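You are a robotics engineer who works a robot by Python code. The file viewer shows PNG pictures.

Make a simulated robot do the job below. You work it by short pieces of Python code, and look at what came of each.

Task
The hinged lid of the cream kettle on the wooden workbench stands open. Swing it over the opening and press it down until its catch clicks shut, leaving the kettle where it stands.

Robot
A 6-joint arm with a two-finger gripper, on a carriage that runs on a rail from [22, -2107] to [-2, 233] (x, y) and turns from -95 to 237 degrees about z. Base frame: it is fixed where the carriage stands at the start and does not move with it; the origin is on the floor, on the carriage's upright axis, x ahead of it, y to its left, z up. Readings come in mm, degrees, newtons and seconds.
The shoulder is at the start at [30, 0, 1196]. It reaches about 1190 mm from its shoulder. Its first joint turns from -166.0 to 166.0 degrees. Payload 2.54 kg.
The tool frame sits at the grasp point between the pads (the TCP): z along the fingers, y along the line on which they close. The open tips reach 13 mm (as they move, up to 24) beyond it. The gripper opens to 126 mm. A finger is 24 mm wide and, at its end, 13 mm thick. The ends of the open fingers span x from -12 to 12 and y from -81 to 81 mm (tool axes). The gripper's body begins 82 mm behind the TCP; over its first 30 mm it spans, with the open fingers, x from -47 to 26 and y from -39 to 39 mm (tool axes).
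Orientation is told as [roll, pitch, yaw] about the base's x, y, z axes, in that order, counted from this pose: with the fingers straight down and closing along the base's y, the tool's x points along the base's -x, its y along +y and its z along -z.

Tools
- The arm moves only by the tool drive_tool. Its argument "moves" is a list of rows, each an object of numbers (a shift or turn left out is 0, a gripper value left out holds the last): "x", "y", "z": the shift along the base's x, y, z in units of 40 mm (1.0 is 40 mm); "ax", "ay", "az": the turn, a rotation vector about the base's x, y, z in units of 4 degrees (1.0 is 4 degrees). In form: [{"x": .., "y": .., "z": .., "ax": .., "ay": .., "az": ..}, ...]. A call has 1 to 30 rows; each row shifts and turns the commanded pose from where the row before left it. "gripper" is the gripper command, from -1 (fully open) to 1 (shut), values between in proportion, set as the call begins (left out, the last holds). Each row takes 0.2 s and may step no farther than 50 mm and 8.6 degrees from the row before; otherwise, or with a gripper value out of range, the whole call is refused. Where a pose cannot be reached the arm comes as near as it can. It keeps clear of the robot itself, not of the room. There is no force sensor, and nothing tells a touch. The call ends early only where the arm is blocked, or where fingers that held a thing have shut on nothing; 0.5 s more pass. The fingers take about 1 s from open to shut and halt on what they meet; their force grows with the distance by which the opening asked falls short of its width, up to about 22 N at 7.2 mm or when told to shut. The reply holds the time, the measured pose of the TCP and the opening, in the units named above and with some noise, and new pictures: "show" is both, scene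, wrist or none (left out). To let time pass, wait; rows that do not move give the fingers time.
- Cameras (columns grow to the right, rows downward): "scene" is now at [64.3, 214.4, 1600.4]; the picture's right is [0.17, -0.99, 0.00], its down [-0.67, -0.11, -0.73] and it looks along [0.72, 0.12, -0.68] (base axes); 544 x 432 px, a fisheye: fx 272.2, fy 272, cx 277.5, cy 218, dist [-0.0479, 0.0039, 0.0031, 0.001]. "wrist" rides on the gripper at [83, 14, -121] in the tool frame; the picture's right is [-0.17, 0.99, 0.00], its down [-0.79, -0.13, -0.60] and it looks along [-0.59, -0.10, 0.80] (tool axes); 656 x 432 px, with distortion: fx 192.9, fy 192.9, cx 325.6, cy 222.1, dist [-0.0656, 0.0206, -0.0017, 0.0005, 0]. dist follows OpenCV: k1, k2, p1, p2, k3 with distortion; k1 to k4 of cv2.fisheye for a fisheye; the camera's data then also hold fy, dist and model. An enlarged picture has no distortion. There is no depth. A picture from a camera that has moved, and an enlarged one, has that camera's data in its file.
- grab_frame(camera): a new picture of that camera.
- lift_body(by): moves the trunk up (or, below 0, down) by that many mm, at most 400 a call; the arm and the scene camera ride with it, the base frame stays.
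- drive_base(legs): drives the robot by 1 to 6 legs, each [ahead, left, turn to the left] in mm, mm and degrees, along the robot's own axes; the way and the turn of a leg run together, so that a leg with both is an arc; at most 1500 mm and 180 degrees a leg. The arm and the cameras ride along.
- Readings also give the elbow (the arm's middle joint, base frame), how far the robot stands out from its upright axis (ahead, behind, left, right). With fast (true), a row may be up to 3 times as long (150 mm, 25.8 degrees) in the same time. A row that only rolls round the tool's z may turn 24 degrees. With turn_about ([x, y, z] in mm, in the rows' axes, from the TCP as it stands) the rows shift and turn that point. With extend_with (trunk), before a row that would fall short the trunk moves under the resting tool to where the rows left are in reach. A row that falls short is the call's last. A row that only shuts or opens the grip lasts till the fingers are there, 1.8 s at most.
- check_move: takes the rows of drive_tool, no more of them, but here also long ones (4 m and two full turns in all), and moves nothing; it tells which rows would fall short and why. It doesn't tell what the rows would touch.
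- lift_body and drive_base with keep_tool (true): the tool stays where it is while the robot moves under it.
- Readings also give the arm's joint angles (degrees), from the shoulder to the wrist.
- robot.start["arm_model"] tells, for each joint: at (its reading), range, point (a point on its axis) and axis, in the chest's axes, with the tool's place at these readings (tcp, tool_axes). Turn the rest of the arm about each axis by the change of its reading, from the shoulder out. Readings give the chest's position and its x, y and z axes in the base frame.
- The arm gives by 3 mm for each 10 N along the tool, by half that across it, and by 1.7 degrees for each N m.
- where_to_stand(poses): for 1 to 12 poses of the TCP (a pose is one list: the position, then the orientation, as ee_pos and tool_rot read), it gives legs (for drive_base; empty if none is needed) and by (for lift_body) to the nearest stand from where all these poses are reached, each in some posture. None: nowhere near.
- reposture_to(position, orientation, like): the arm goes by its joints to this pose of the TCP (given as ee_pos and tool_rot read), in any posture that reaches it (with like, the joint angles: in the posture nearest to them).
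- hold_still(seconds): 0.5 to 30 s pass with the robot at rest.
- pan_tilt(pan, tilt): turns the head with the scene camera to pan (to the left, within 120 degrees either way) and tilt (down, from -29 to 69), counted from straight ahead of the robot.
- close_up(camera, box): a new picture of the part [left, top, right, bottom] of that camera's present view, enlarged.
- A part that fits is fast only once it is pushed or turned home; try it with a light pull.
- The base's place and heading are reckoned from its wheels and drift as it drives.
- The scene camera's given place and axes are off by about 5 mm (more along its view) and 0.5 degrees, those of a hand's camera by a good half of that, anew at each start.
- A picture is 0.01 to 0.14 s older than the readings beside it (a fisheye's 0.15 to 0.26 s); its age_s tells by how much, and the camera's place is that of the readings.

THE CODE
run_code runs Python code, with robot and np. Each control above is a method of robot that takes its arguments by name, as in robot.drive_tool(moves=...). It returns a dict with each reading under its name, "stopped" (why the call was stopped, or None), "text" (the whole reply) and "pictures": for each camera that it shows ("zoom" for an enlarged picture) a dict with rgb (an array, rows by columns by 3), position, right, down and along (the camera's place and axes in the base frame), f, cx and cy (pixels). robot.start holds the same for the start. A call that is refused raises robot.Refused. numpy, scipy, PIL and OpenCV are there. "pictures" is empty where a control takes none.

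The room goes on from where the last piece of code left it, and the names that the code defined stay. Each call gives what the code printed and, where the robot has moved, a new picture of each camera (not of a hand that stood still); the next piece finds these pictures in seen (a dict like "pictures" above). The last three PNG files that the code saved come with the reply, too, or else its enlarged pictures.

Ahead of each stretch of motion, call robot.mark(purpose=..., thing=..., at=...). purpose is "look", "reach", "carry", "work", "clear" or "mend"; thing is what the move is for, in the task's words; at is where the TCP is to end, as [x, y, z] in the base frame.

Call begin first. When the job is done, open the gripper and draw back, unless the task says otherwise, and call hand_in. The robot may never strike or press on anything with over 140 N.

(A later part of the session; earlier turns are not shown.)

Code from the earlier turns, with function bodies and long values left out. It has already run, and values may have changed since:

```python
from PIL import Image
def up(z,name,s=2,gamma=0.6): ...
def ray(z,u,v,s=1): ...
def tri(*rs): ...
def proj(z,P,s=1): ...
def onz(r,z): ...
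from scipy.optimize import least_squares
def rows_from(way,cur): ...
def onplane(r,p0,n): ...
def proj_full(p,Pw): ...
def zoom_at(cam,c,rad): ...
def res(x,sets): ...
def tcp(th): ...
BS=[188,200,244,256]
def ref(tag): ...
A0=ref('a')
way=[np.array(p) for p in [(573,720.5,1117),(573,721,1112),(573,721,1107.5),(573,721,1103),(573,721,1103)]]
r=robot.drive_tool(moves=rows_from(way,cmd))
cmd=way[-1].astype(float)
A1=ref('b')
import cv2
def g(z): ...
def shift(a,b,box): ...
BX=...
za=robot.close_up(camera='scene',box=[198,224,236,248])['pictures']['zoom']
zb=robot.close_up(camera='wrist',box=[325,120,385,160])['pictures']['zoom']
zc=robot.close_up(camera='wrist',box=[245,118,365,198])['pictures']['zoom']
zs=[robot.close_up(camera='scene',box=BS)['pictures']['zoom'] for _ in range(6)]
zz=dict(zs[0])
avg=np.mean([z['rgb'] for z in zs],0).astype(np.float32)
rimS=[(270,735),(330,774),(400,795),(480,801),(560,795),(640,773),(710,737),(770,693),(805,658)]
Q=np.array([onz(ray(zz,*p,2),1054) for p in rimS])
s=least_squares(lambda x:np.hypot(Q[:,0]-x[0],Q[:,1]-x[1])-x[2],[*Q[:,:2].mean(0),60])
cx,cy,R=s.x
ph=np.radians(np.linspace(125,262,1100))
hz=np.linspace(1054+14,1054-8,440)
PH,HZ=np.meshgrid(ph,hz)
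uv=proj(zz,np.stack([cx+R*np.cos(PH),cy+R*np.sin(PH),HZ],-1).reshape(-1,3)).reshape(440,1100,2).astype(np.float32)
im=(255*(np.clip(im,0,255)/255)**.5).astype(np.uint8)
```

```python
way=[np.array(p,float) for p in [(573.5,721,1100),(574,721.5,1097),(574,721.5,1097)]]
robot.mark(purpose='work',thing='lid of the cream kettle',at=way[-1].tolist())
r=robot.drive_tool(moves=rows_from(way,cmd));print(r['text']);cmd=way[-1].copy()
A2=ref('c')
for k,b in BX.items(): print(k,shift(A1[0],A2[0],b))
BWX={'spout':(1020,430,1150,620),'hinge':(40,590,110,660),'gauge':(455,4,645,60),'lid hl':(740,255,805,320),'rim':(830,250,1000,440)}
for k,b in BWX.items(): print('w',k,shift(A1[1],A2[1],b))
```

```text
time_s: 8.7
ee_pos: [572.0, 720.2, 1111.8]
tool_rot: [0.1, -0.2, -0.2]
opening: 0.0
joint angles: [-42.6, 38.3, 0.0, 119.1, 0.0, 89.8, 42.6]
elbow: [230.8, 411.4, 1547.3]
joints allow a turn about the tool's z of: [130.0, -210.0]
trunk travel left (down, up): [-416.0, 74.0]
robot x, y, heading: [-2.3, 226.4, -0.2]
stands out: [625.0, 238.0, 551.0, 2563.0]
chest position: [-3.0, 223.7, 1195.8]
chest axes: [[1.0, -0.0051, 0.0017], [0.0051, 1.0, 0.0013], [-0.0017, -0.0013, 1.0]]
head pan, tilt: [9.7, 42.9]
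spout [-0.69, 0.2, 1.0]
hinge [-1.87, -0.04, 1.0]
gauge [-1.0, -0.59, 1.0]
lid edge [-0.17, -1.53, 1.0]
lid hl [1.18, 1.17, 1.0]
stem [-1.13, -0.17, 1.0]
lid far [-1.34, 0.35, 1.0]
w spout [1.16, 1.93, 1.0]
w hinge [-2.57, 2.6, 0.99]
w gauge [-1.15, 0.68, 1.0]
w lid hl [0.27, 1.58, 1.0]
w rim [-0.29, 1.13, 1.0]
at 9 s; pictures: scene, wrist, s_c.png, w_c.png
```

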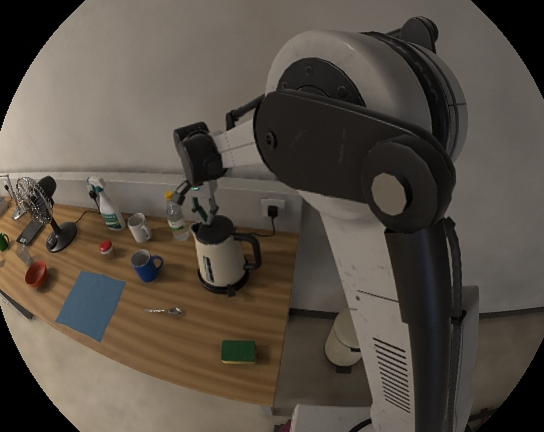

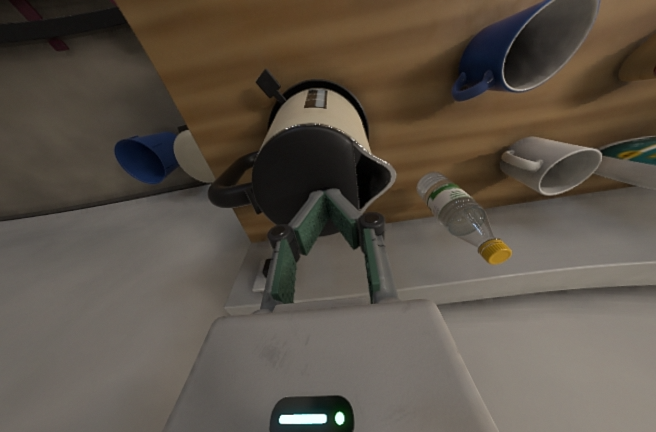

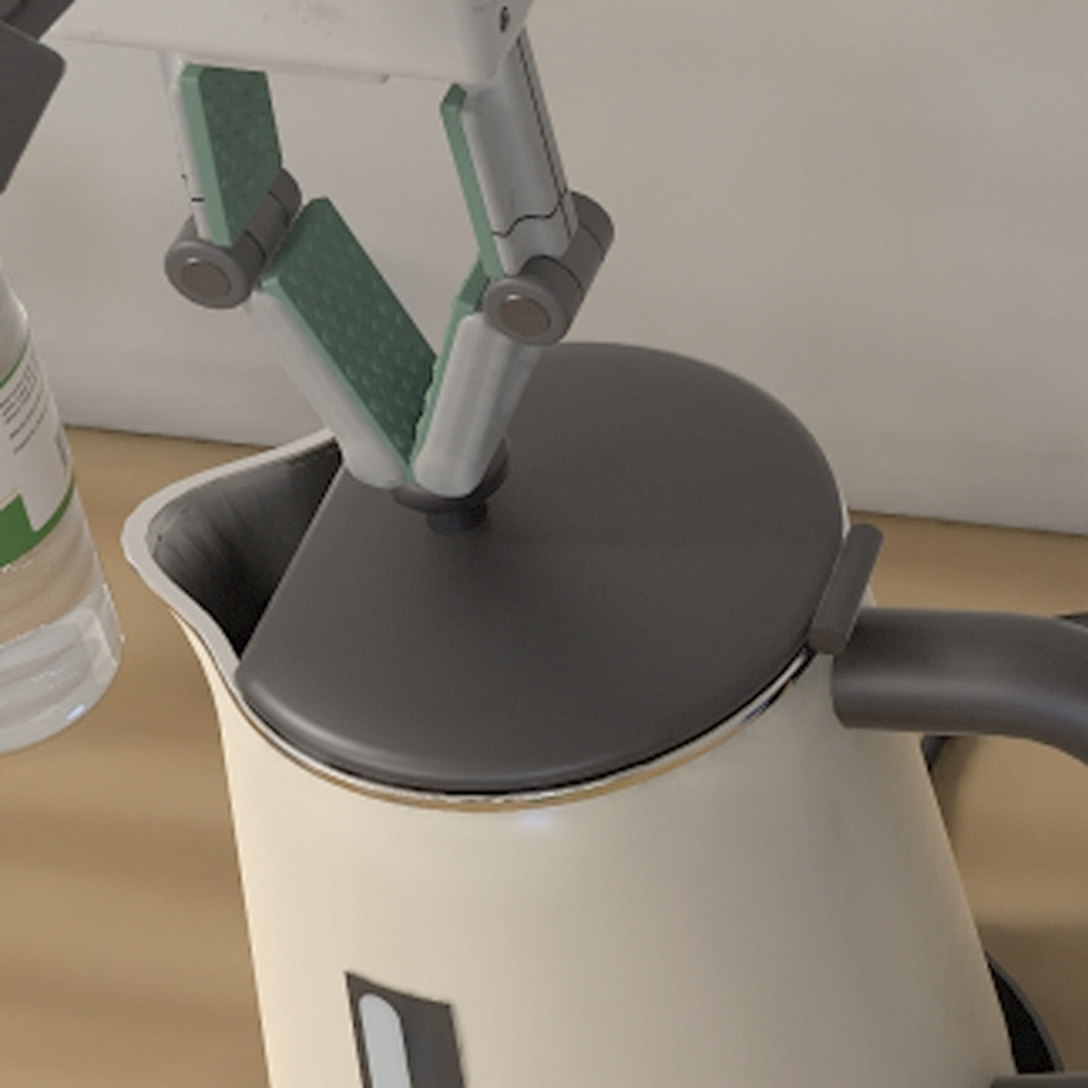

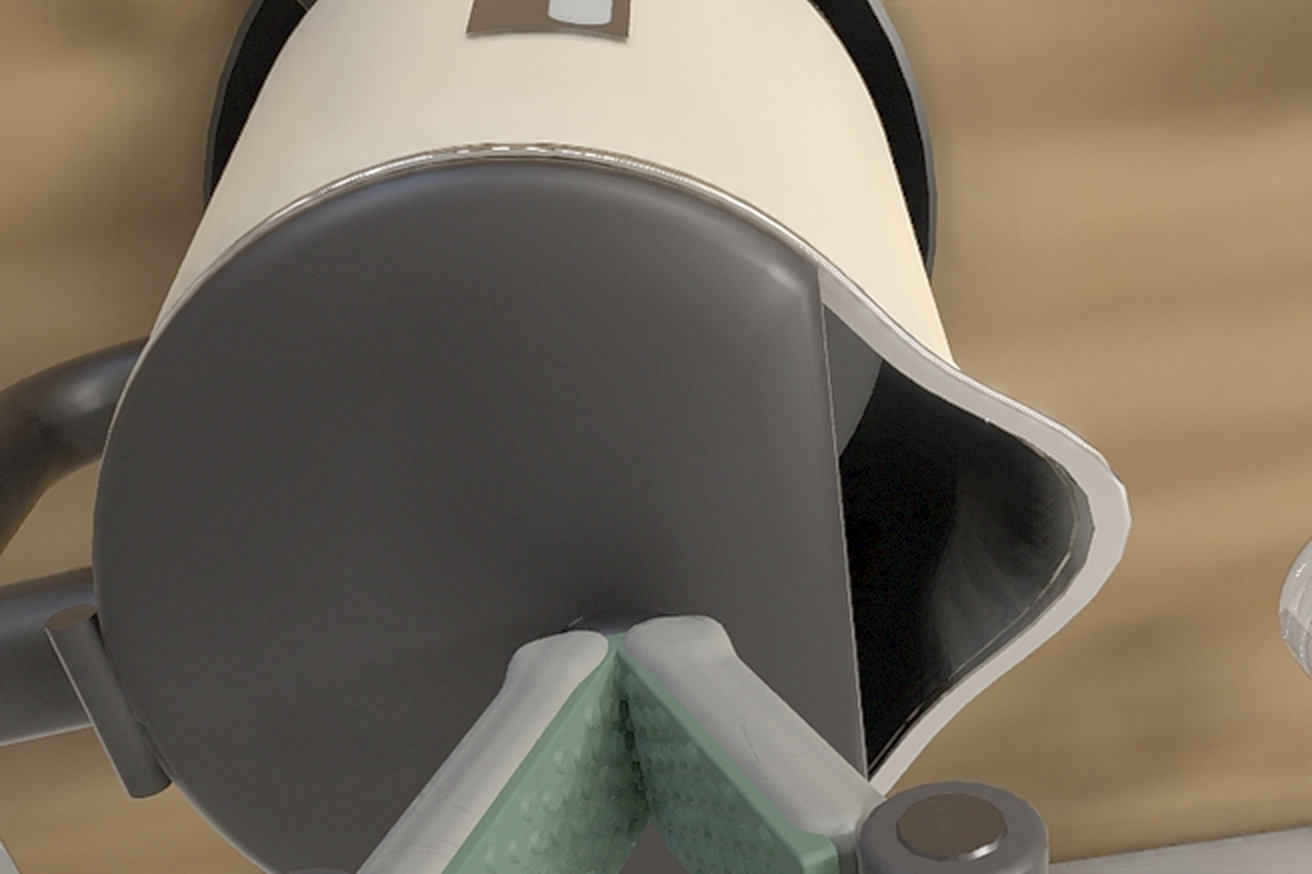

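```python
end=np.array([545,680,1225.])
robot.mark(purpose='clear',thing='lid of the cream kettle',at=end.tolist())
way=[np.array(p,float) for p in [(573,721,1112),(573,721,1135)]]
r=robot.drive_tool(moves=rows_from(way,cmd));cmd=way[-1].copy()
way=[np.array(p,float) for p in [(570,717,1155),(562,705,1183),(552,690,1210),end]]
r=robot.drive_tool(moves=rows_from(way,cmd),gripper=-1);print(r['text']);cmd=way[-1].copy()
a=robot.close_up(camera='scene',box=BS)['pictures']['zoom'];up(a,'s_d.png')
for k,b in BX.items(): print(k,shift(A2[0],a,b),shift(A0[0],a,b))
zf=zoom_at('scene',(565,700,960),170);up(zf,'zf.png')
zg=zoom_at('wrist',(573,705,1020),140);up(zg,'zg.png')
```

```text
time_s: 11.0
ee_pos: [544.1, 680.3, 1221.6]
tool_rot: [0.1, 0.3, -0.3]
opening: 124.2
joint angles: [-41.7, 26.5, 0.0, 109.6, 0.2, 90.1, 41.6]
elbow: [176.0, 356.5, 1595.8]
joints allow a turn about the tool's z of: [130.0, -210.0]
trunk travel left (down, up): [-416.0, 74.0]
robot x, y, heading: [-2.3, 226.4, -0.2]
stands out: [598.0, 238.0, 539.0, 2563.0]
chest position: [-2.2, 225.2, 1194.8]
chest axes: [[1.0, -0.0053, -0.0002], [0.0053, 1.0, -0.0002], [0.0002, 0.0002, 1.0]]
head pan, tilt: [9.7, 42.9]
spout [0.75, -1.43, 1.0] [-0.58, 0.48, 1.0]
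hinge [2.84, -1.02, 1.0] [-0.94, 0.23, 1.0]
gauge [1.34, -0.13, 1.0] [-0.59, 0.17, 1.0]
lid edge [0.08, 0.95, 1.0] [-0.29, -0.6, 1.0]
lid hl [-0.66, -2.16, 1.0] [-0.98, 0.11, 1.0]
stem [1.83, -1.17, 0.99] [-0.96, -0.11, 0.99]
lid far [1.81, -1.66, 1.0] [-0.97, 0.44, 1.0]
at 11 s; pictures: scene, wrist, s_d.png, zf.png, zg.png
```

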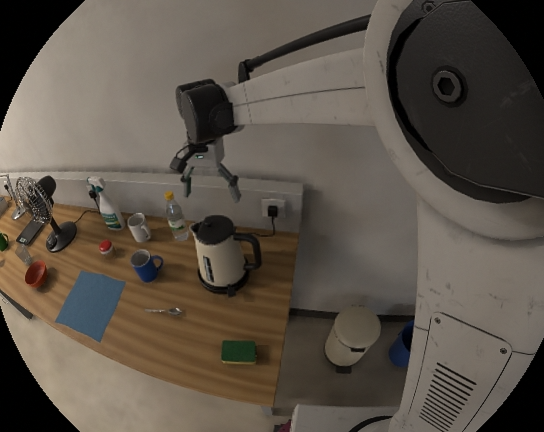

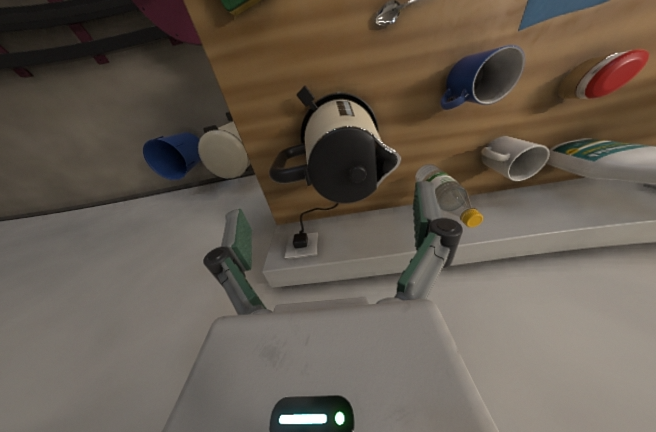

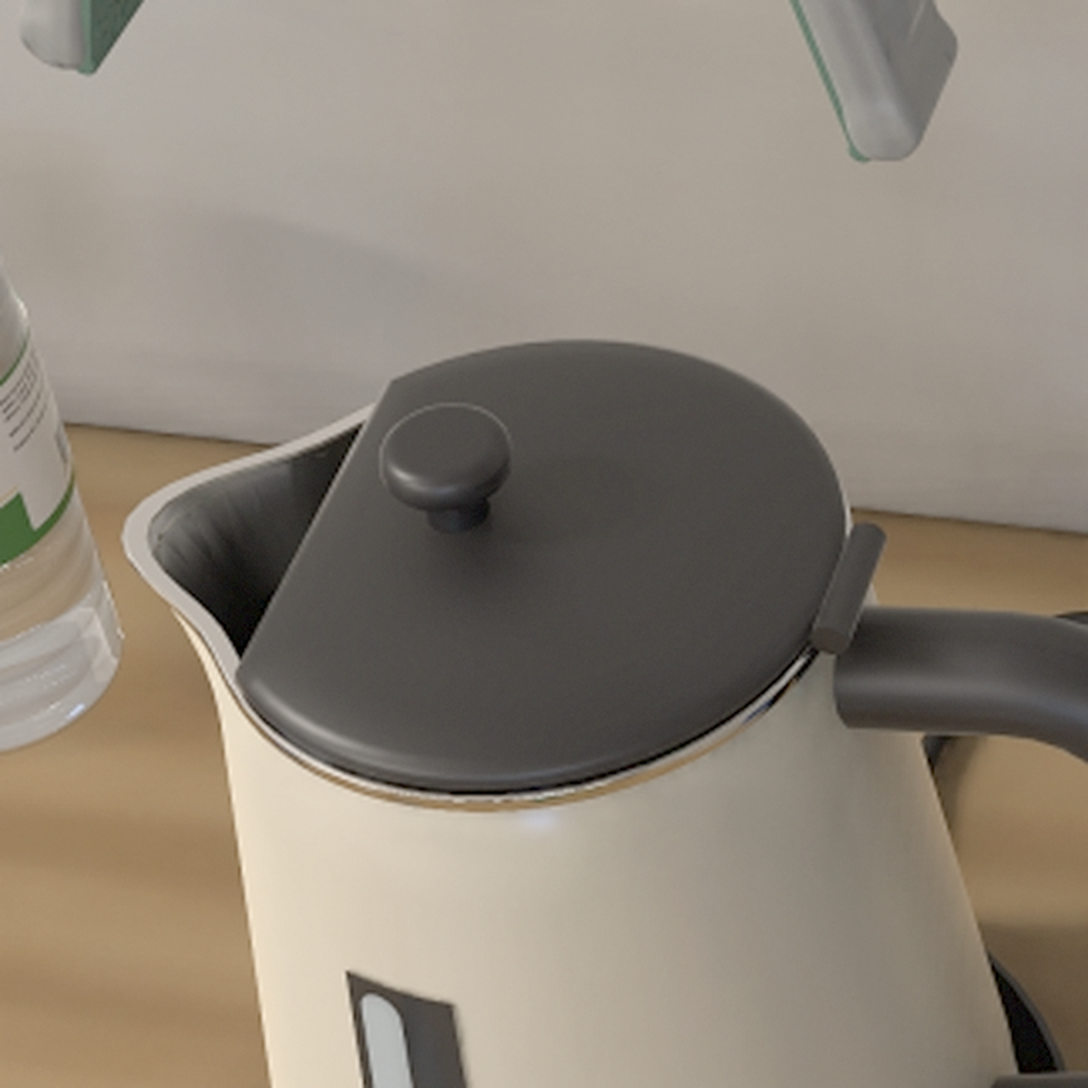

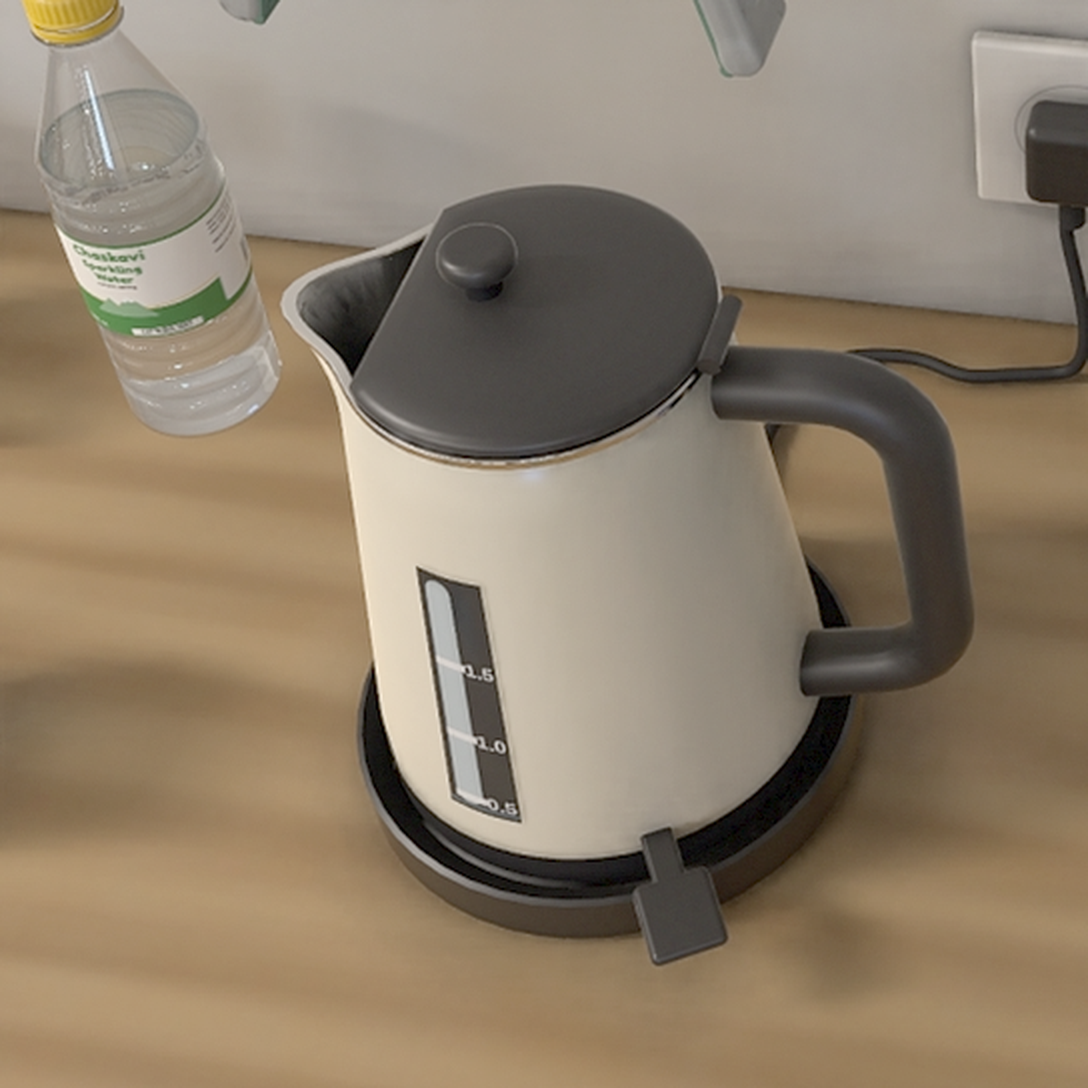

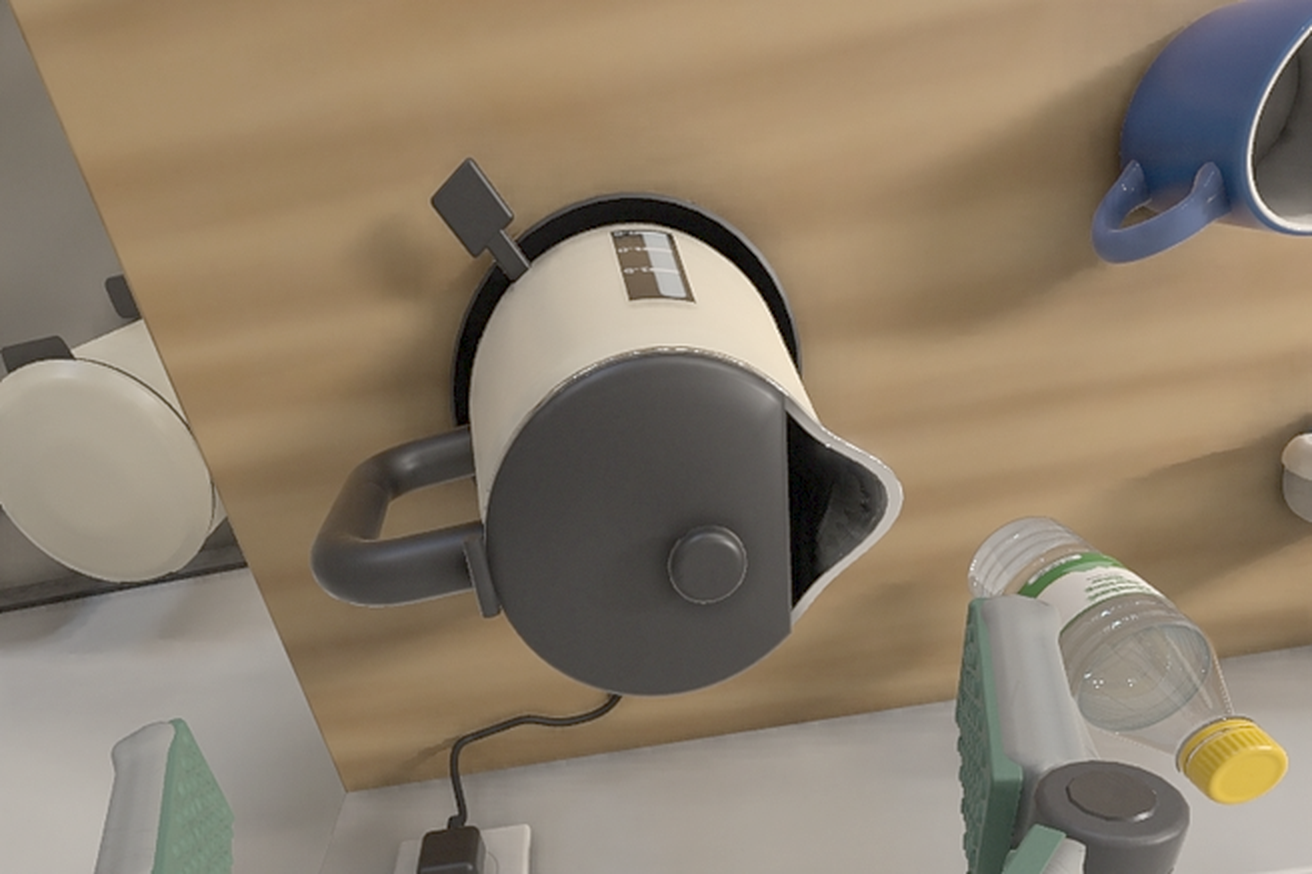

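Request:
hand_in()

```text
Handed in.
```

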